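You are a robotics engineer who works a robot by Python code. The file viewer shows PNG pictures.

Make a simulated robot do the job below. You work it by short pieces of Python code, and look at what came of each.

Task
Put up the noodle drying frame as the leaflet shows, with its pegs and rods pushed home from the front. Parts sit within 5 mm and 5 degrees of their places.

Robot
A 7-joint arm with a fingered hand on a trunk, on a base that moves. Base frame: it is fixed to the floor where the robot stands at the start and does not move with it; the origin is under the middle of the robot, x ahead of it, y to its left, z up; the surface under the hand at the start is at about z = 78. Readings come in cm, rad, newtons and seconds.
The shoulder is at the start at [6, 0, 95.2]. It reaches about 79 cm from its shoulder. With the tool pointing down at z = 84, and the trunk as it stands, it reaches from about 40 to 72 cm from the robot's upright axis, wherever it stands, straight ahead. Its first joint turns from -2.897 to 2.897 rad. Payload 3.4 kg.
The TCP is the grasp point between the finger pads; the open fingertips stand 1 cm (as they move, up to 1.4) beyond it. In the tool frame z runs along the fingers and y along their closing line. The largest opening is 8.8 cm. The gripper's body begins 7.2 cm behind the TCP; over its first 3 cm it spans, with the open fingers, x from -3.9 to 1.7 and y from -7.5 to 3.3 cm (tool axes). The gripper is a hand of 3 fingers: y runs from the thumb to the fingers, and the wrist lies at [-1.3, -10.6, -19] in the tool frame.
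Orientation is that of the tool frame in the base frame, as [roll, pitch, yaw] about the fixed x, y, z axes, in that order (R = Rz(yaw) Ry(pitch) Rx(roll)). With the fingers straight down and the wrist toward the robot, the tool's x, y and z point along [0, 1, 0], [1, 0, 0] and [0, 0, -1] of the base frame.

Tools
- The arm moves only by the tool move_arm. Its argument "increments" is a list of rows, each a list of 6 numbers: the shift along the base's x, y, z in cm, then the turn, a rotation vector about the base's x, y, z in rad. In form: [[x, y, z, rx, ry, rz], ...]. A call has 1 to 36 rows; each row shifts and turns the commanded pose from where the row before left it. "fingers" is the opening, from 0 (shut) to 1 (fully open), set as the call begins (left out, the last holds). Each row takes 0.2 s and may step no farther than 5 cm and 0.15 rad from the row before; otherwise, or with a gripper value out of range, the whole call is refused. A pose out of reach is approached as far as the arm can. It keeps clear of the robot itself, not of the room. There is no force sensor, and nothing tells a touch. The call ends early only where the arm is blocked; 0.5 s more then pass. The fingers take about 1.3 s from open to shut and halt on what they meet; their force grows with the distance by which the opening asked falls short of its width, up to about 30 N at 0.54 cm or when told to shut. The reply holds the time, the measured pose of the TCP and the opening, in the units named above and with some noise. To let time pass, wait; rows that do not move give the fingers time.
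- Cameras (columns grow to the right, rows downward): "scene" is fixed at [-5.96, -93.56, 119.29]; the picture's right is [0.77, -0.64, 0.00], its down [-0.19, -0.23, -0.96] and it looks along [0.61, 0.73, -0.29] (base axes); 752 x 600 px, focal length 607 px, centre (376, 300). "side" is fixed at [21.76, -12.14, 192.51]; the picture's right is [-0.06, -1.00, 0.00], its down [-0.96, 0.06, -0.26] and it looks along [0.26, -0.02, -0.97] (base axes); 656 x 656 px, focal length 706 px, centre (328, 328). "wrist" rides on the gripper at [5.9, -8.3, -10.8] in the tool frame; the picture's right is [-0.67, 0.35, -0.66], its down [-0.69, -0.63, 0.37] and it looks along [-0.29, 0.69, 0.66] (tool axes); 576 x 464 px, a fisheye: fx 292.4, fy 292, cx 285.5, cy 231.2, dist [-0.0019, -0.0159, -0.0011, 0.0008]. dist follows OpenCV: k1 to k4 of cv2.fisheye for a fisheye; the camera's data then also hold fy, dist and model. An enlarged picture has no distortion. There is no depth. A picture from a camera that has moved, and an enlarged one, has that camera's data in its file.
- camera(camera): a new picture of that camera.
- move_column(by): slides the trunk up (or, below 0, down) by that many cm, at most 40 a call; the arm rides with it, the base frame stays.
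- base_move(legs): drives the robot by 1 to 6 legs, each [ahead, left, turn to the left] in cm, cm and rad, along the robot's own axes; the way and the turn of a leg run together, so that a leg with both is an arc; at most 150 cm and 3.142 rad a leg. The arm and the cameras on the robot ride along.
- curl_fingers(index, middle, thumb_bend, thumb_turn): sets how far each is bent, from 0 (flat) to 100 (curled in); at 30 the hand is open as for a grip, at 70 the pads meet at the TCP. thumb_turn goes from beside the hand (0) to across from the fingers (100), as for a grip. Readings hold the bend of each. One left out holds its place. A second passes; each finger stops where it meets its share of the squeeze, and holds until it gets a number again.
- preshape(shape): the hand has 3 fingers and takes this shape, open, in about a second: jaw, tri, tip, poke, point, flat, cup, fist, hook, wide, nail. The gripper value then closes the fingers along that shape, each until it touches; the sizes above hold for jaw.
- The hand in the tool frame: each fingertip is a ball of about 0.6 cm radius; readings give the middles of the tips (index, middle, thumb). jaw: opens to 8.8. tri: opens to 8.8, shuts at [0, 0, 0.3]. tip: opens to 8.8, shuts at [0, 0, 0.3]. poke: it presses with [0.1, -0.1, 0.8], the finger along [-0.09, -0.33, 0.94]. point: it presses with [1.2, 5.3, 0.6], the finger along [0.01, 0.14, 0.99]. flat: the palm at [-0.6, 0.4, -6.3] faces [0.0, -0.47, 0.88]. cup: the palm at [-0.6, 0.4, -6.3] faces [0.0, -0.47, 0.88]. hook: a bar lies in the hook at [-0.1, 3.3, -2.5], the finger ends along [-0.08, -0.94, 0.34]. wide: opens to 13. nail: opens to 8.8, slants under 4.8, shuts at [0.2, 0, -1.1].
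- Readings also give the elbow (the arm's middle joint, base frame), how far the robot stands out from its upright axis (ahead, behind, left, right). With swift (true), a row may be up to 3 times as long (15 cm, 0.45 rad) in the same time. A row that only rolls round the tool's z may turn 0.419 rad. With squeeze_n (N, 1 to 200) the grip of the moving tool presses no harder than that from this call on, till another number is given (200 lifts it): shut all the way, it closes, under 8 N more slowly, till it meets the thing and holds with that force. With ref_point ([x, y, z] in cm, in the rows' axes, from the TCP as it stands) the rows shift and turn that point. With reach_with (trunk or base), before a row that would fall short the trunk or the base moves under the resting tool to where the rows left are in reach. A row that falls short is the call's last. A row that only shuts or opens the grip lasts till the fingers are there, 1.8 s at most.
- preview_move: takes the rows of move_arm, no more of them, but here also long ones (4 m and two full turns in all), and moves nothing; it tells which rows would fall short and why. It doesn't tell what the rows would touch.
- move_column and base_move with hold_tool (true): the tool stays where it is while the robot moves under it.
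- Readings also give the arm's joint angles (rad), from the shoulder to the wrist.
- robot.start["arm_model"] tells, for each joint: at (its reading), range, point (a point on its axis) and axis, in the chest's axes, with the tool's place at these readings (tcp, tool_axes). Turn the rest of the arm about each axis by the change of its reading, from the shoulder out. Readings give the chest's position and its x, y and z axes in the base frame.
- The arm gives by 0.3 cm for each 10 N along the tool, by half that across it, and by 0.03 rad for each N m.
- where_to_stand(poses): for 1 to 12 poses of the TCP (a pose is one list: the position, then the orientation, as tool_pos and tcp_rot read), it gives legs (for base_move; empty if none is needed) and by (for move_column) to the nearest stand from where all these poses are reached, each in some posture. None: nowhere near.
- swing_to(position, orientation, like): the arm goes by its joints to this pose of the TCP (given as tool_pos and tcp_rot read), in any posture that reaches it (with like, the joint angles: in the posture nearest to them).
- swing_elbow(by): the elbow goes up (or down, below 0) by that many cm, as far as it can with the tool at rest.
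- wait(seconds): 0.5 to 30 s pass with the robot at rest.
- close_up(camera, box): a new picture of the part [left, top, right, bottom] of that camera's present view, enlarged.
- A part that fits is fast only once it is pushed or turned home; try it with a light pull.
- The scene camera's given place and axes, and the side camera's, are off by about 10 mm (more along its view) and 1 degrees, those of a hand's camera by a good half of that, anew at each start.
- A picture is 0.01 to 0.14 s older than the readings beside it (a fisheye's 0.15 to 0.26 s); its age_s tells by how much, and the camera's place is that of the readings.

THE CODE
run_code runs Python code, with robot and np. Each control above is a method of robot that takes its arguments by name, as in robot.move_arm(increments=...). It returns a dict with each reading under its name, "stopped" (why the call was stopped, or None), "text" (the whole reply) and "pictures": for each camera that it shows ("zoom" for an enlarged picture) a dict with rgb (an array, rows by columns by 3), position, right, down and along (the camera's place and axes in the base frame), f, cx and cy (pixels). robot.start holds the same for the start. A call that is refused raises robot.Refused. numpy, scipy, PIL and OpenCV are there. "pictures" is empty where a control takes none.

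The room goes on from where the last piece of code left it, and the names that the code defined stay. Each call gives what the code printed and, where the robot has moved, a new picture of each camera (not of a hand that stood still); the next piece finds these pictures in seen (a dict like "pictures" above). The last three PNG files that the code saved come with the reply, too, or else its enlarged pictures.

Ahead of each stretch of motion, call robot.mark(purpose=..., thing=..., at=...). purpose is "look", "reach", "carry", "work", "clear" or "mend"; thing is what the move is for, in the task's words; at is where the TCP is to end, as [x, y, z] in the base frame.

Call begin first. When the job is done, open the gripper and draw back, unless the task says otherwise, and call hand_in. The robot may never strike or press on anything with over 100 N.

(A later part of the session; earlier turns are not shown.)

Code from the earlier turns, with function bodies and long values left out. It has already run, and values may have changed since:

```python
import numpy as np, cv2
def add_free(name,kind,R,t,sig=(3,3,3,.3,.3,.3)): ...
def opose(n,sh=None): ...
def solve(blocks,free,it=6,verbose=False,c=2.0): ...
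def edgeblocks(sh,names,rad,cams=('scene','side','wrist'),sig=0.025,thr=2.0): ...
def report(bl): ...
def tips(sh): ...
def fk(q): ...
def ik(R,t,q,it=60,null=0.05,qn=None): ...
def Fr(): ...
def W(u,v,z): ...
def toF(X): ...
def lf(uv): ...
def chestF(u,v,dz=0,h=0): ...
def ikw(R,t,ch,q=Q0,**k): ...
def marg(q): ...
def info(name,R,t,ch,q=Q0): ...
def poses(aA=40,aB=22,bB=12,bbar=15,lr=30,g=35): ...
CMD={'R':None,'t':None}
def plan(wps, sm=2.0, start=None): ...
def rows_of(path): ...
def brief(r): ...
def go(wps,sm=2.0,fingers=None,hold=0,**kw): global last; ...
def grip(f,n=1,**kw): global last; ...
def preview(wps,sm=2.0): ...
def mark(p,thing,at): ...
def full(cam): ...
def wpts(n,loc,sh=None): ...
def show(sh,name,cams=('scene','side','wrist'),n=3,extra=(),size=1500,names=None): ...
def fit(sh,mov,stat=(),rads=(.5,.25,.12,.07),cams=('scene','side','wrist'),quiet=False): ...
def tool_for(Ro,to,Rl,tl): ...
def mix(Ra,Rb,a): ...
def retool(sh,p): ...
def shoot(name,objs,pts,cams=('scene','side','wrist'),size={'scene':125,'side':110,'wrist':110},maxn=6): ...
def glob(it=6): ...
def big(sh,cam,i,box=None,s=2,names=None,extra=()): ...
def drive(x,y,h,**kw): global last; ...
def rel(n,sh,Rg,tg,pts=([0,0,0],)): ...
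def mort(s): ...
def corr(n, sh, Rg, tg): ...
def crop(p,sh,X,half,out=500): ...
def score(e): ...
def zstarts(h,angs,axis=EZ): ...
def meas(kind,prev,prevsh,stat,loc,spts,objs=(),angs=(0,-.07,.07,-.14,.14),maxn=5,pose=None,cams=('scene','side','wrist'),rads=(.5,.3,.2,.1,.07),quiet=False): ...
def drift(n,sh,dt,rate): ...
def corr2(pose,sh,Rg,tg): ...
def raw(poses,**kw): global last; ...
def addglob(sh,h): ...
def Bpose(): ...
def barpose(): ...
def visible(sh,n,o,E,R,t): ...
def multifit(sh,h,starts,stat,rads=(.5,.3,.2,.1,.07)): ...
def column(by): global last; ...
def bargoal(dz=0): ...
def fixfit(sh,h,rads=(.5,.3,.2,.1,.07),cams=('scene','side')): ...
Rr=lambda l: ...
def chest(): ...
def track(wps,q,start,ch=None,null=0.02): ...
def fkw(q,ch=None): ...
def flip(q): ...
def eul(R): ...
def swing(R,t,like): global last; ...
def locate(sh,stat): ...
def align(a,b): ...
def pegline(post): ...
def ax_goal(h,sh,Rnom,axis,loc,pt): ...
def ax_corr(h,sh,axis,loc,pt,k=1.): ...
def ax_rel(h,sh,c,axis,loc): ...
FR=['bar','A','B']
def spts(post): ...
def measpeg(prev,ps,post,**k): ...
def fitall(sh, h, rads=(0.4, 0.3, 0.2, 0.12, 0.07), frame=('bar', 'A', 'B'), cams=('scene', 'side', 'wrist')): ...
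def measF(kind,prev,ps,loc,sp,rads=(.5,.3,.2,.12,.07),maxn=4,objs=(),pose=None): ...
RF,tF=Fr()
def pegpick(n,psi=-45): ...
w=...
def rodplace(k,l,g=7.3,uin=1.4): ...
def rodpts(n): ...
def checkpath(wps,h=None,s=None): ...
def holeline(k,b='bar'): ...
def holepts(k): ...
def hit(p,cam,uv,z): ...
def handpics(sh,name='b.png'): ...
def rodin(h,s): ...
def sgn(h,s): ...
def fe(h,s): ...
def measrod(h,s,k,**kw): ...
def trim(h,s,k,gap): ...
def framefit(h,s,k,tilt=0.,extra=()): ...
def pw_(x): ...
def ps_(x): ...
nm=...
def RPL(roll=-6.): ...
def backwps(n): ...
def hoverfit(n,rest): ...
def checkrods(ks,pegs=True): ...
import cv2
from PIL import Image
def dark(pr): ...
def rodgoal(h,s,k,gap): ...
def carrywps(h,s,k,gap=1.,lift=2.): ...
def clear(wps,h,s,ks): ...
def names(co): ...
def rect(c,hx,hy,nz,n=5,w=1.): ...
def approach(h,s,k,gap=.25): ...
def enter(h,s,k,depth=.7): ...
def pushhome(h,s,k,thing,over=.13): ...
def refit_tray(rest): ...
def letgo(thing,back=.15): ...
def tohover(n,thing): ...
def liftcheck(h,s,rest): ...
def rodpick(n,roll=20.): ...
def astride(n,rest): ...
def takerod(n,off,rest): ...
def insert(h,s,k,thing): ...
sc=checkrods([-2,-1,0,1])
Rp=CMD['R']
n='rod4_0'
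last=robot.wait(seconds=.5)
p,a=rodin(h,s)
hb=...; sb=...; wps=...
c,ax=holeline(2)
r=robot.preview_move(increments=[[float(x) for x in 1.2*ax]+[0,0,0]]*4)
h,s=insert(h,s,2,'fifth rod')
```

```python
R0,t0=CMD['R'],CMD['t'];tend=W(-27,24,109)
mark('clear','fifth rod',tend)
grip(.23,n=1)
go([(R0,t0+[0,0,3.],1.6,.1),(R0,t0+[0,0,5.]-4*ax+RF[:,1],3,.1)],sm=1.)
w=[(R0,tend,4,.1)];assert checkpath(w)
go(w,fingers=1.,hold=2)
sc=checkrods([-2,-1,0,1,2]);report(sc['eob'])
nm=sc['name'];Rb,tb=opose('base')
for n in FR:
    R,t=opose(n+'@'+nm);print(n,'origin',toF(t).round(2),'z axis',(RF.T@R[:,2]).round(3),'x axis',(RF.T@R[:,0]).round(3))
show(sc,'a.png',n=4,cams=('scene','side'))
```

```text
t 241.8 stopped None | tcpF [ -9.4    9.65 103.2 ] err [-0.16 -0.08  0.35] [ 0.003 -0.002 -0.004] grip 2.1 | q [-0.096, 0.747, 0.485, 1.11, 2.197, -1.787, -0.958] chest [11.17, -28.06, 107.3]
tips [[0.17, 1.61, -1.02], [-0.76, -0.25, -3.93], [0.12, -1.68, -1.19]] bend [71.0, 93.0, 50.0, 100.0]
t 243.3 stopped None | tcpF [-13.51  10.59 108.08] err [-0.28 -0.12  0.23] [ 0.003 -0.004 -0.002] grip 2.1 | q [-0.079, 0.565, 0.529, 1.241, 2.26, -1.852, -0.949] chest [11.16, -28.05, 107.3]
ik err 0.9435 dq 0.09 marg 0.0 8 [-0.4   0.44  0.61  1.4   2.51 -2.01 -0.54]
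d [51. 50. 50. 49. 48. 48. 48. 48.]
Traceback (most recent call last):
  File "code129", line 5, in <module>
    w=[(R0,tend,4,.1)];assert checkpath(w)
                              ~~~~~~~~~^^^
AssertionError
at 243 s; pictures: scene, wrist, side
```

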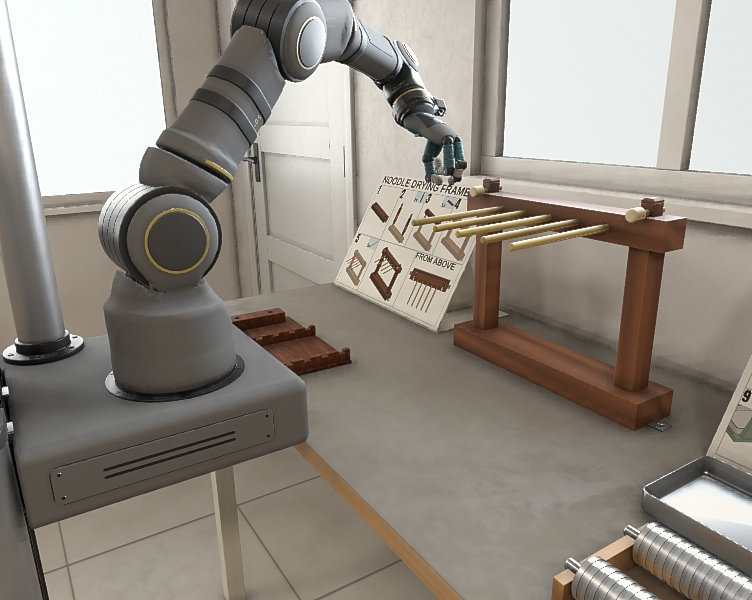

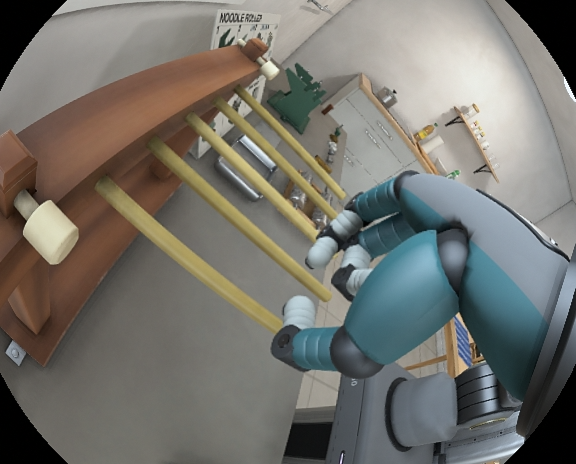

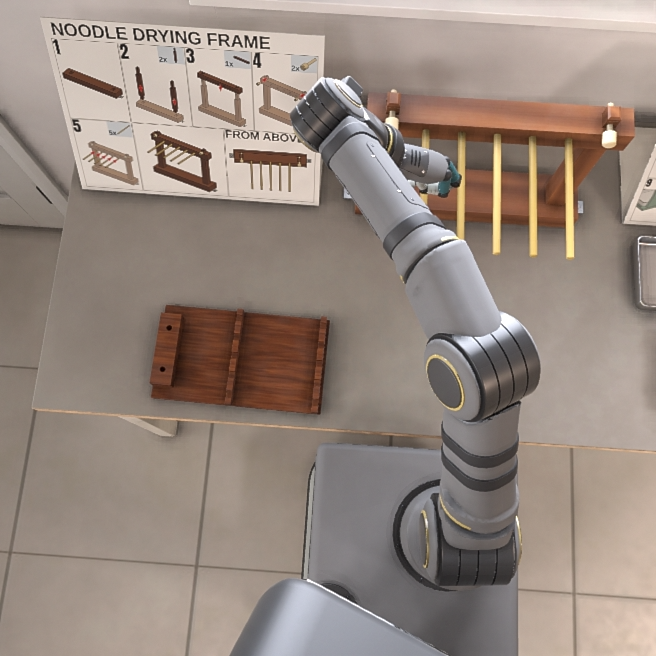

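```python
R0=CMD['R'];tend=W(-29,25,108)
w=[(mix(R0,Rp,.55),tend,4,.12)];assert checkpath(w)
mark('clear','fifth rod',tend)
go(w,fingers=1.,hold=2)
sc=checkrods([-2,-1,0,1,2]);report(sc['eob'])
nm=sc['name']
for n in FR:
    R,t=opose(n+'@'+nm);print(n,'origin',toF(t).round(2),'z axis',(RF.T@R[:,2]).round(3),'x axis',(RF.T@R[:,0]).round(3))
show(sc,'a.png',n=4,cams=('scene','side'))
```

```text
ik err 0.0 dq 0.1 marg 0.16 11 [-0.04  0.08  0.87  1.78  2.59 -1.49 -1.36]
d [51. 50. 49. 47. 46. 45. 44. 43. 42. 42. 41.]
t 246.4 stopped None | tcpF [-29.13  24.89 108.32] err [-0.14 -0.09  0.32] [ 0.001 -0.001 -0.003] grip 8.38 | q [-0.075, 0.065, 0.829, 1.782, 2.604, -1.494, -1.377] chest [11.11, -28.04, 107.3]
bar shift L [ 0.09  0.02 -0.  ] R [0.   0.02 0.  ] rot [-0.     0.001 -0.003]
in-2@c103 depth 3.37 centre [ -9.33 -10.07   1.79] axis [1.    0.005 0.025] deg 1.4
in-1@c103 depth 3.35 centre [-9.34 -5.05  1.79] axis [1.    0.009 0.025] deg 1.5
in0@c103 depth 3.37 centre [-9.32 -0.08  1.79] axis [1.    0.007 0.025] deg 1.5
in1@c103 depth 3.25 centre [-9.44  4.91  1.92] axis [1.    0.008 0.002] deg 0.5
in2@c103 depth 3.38 centre [-9.31 10.    1.83] axis [1.    0.004 0.021] deg 1.3
pegA@c103 head face [ -2.24 -14.86   4.39] axis [ 0.999 -0.045  0.027] deg 3.0
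pegB@c103 head face [-2.25 15.06  4.4 ] axis [ 1.    -0.005  0.024] deg 1.4
('c103', 'scene', 'in-2@c103') 50 med|r| mm 0.03 in 1.00
('c103', 'scene', 'in-1@c103') 50 med|r| mm 0.03 in 1.00
('c103', 'scene', 'in0@c103') 50 med|r| mm 0.04 in 1.00
('c103', 'scene', 'in1@c103') 31 med|r| mm 0.30 in 0.87
('c103', 'scene', 'in2@c103') 50 med|r| mm 0.02 in 1.00
('c103', 'scene', 'pegA@c103') 34 med|r| mm 0.14 in 1.00
('c103', 'scene', 'pegB@c103') 38 med|r| mm 0.15 in 0.97
('c103', 'side', 'in-2@c103') 51 med|r| mm 0.02 in 1.00
('c103', 'side', 'in-1@c103') 51 med|r| mm 0.02 in 1.00
('c103', 'side', 'in0@c103') 49 med|r| mm 0.04 in 1.00
('c103', 'side', 'in1@c103') 52 med|r| mm 0.04 in 1.00
('c103', 'side', 'in2@c103') 52 med|r| mm 0.06 in 1.00
('c103', 'side', 'pegA@c103') 36 med|r| mm 0.14 in 1.00
('c103', 'side', 'pegB@c103') 39 med|r| mm 0.11 in 1.00
bar origin [  0.08  -0.04 101.95] z axis [0. 0. 1.] x axis [ 1.     0.001 -0.   ]
A origin [  0.03 -14.99  81.96] z axis [ 0.001 -0.     1.   ] x axis [ 1.    -0.018 -0.001]
B origin [ 0.03 15.03 81.95] z axis [ 0.001 -0.001  1.   ] x axis [ 1.     0.022 -0.001]
at 246 s; pictures: scene, wrist, side, a.png
```

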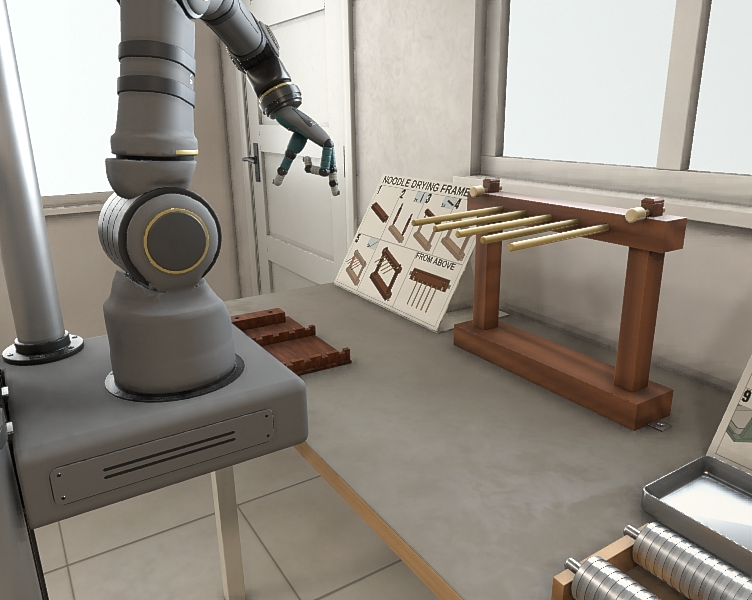

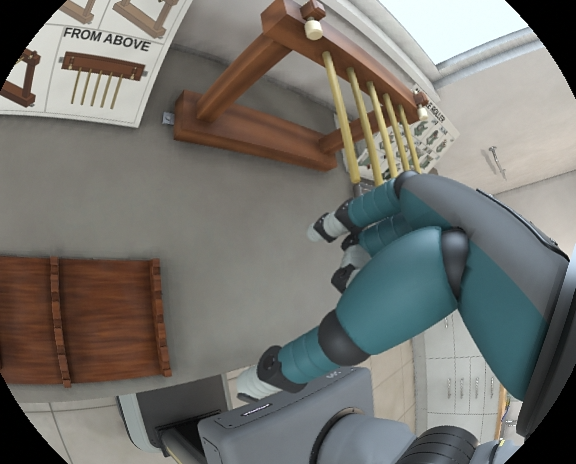

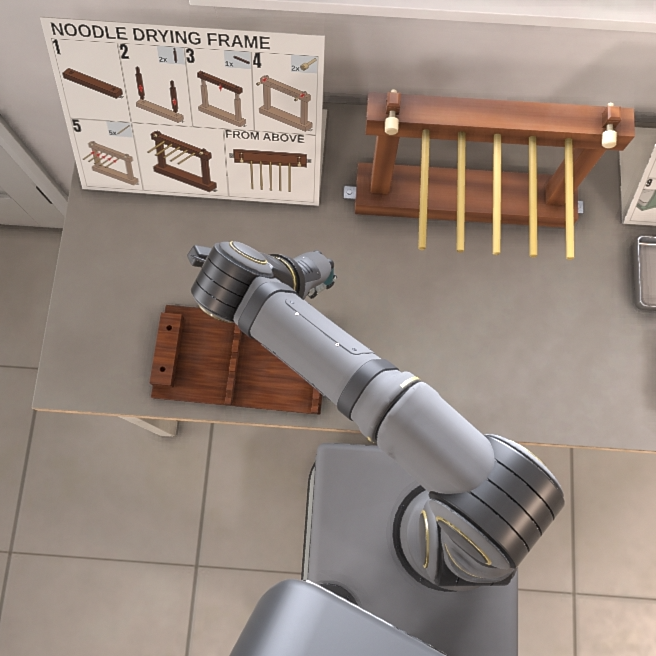

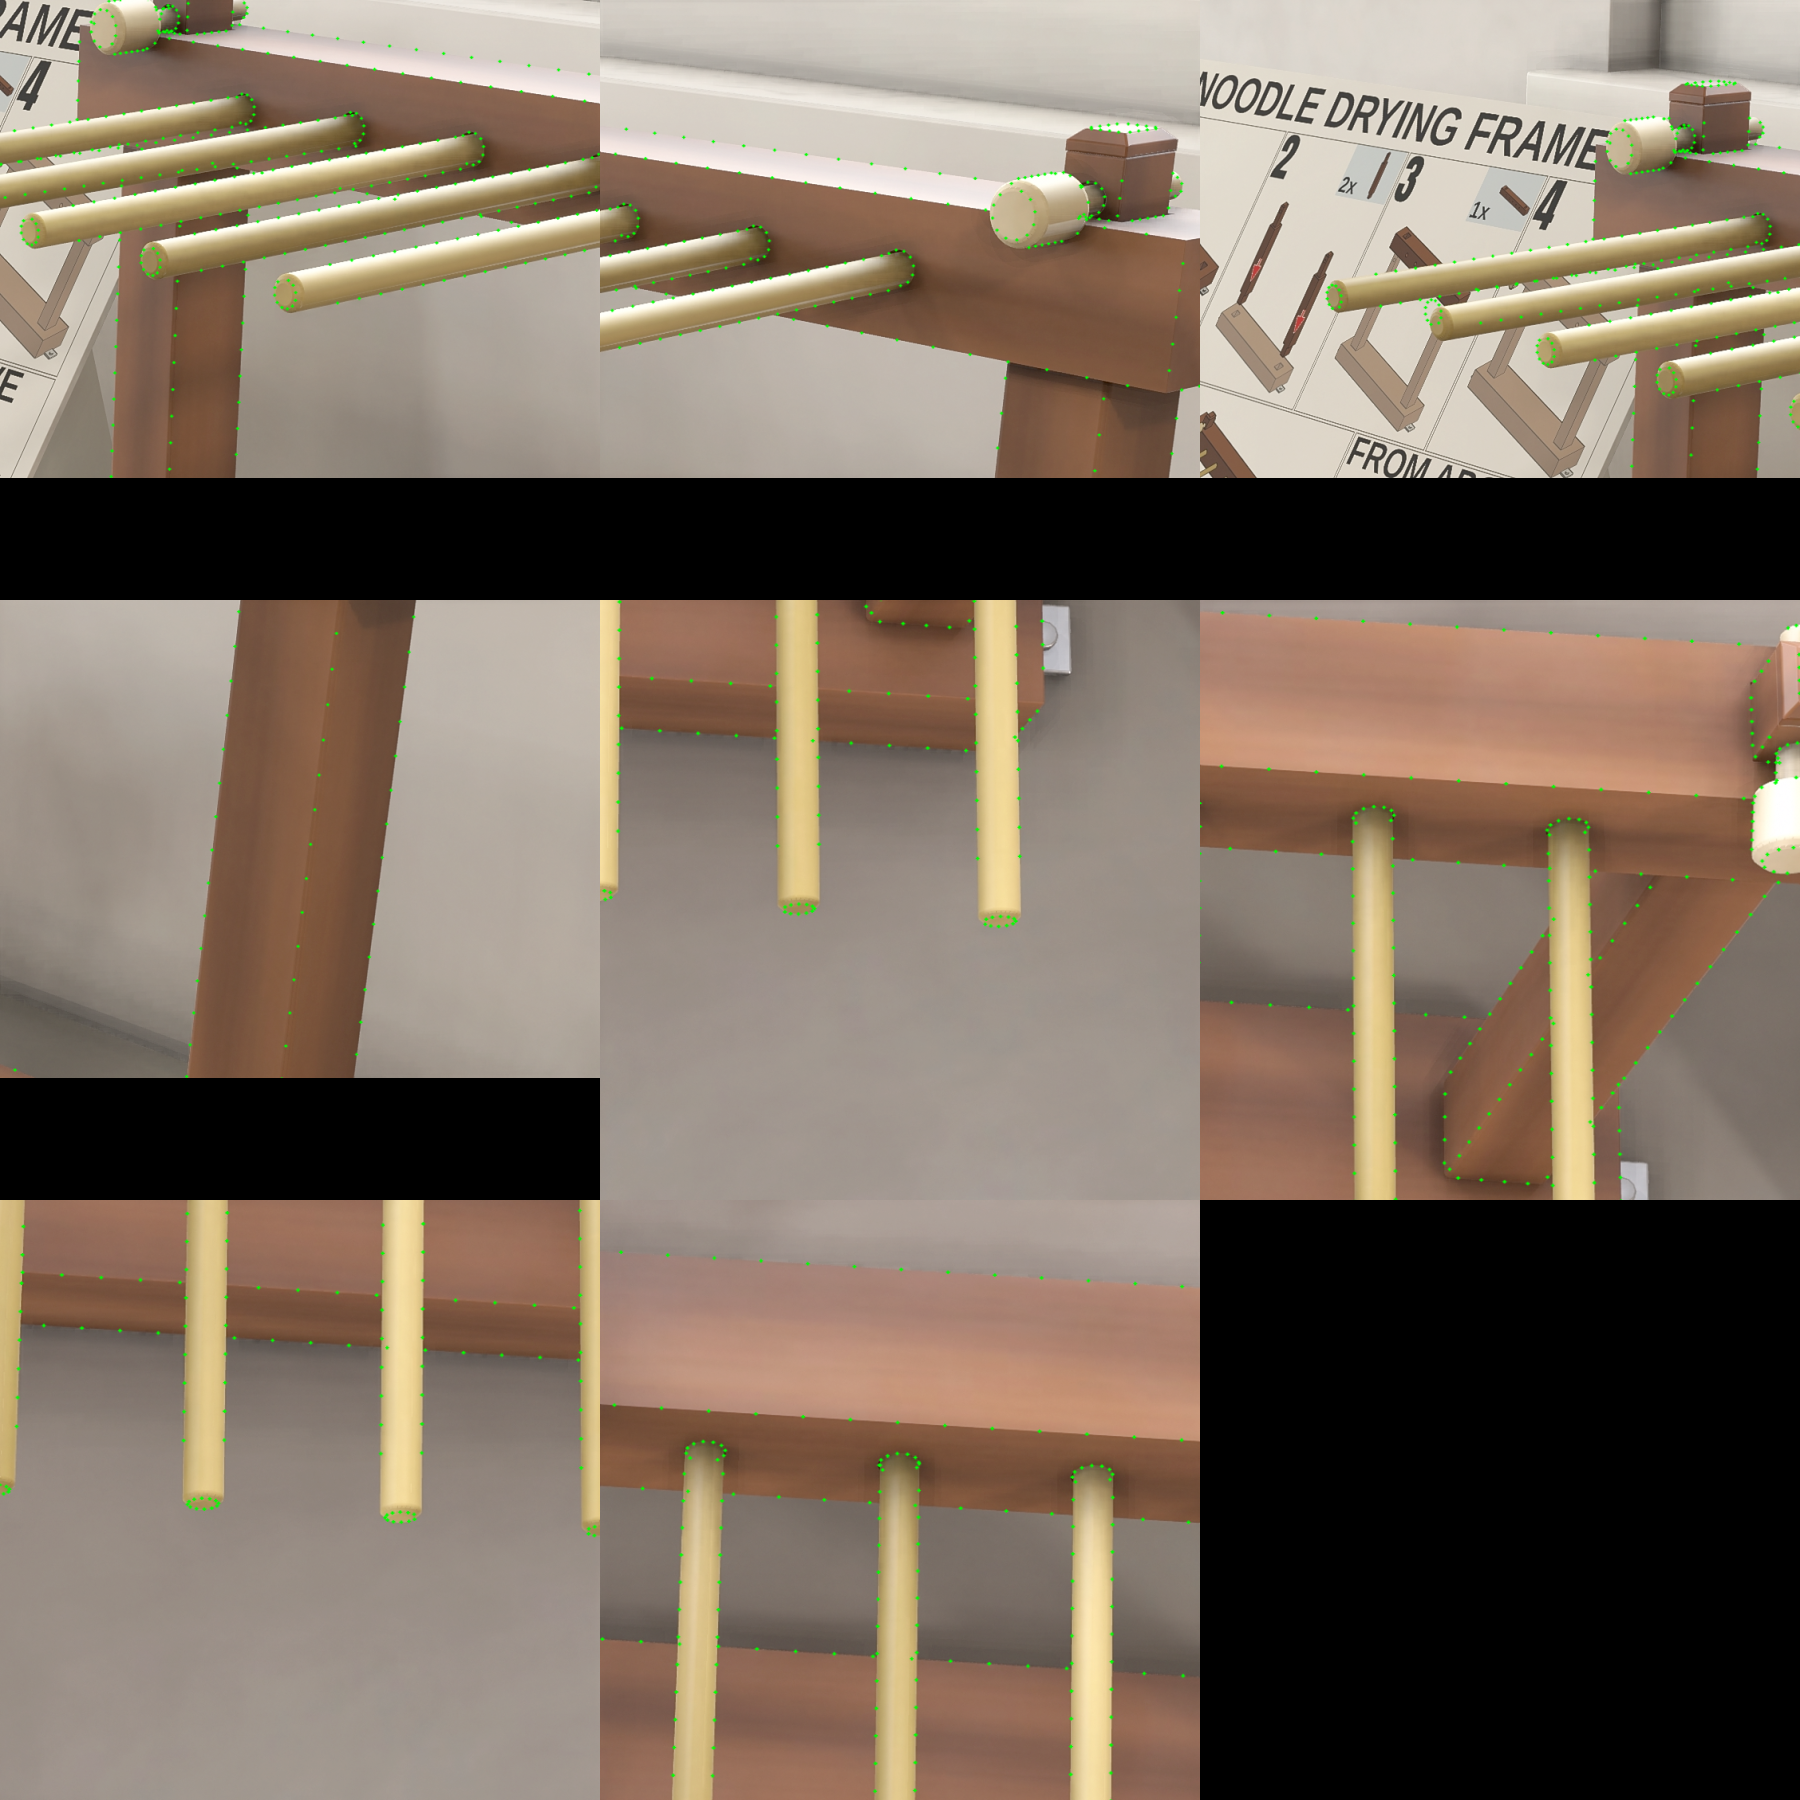

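```python
n='in1@'+nm;R,t=opose('in1@c90');add_free(n,'rod',R,t,sig=(.5,.5,.3,.03,.03,.03))
for rad in(.12,.08,.05):
    e=edgeblocks(sc,[n],rad,cams=('scene','side'));solve(e,[n],c=rad/.04,it=4)
report(e);Rb,tb=opose('bar@'+nm);R,t=opose(n);a=Rb.T@R[:,2];p=Rb.T@(t-tb)
print('depth %.2f'%((p+10.5*a)[0]+2.198),p.round(2),a.round(3))
ims=[]
for cam in('scene','side'):
    A0=robot.start['pictures'][cam]['rgb'];A1=full(cam)['rgb']
    ims.append(cv2.resize(np.hstack([A0,A1]),(1600,int(1600*A0.shape[0]/A0.shape[1]/2))))
Image.fromarray(np.vstack(ims)).save('a.png')
```

```text
('c103', 'scene', 'in1@c103') 51 med|r| mm 0.02 in 1.00
('c103', 'side', 'in1@c103') 52 med|r| mm 0.06 in 1.00
depth 3.37 [-9.32  4.88  1.8 ] [1.    0.012 0.025]
at 246 s; pictures: a.png
```

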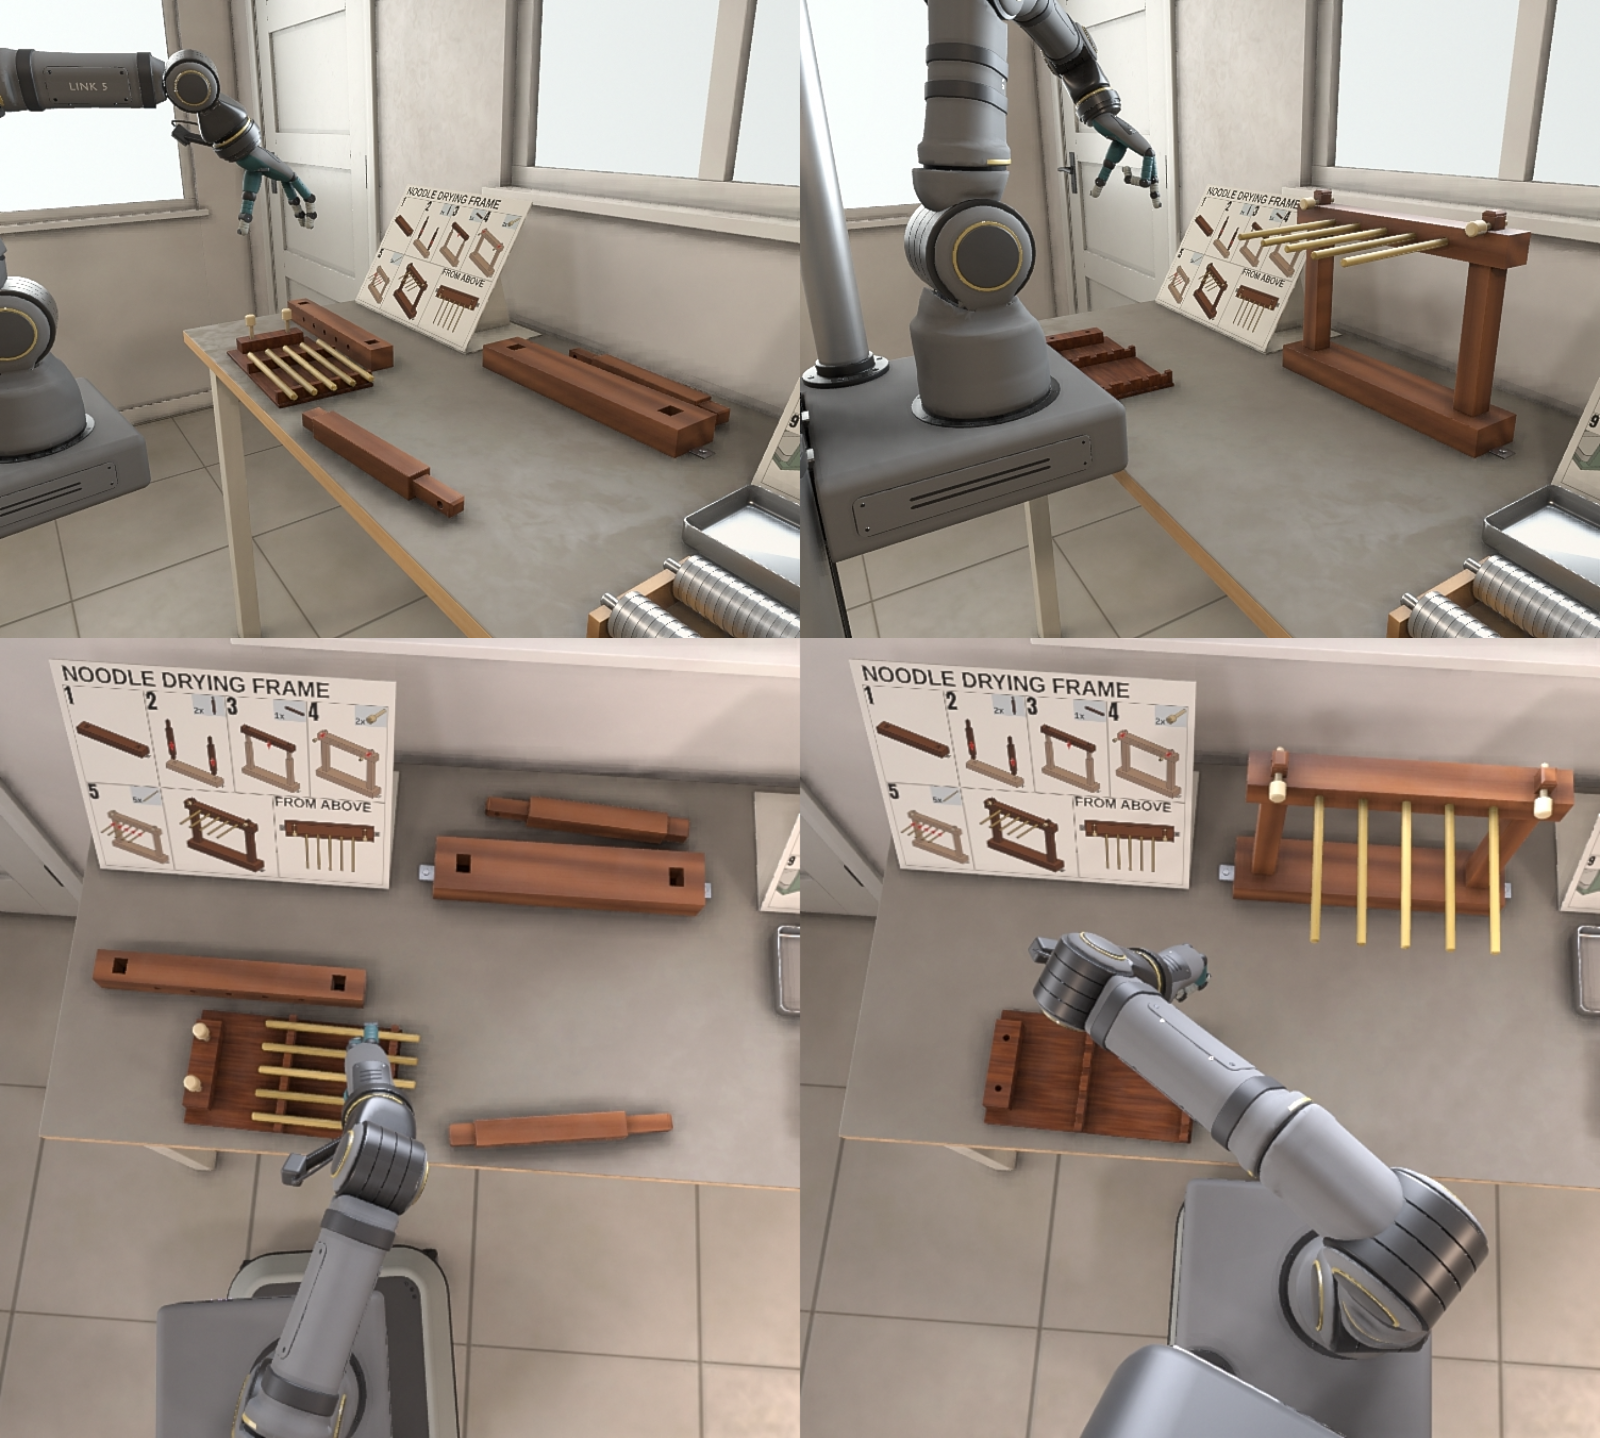

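Request:
hand_in()

```text
Handed in.
```

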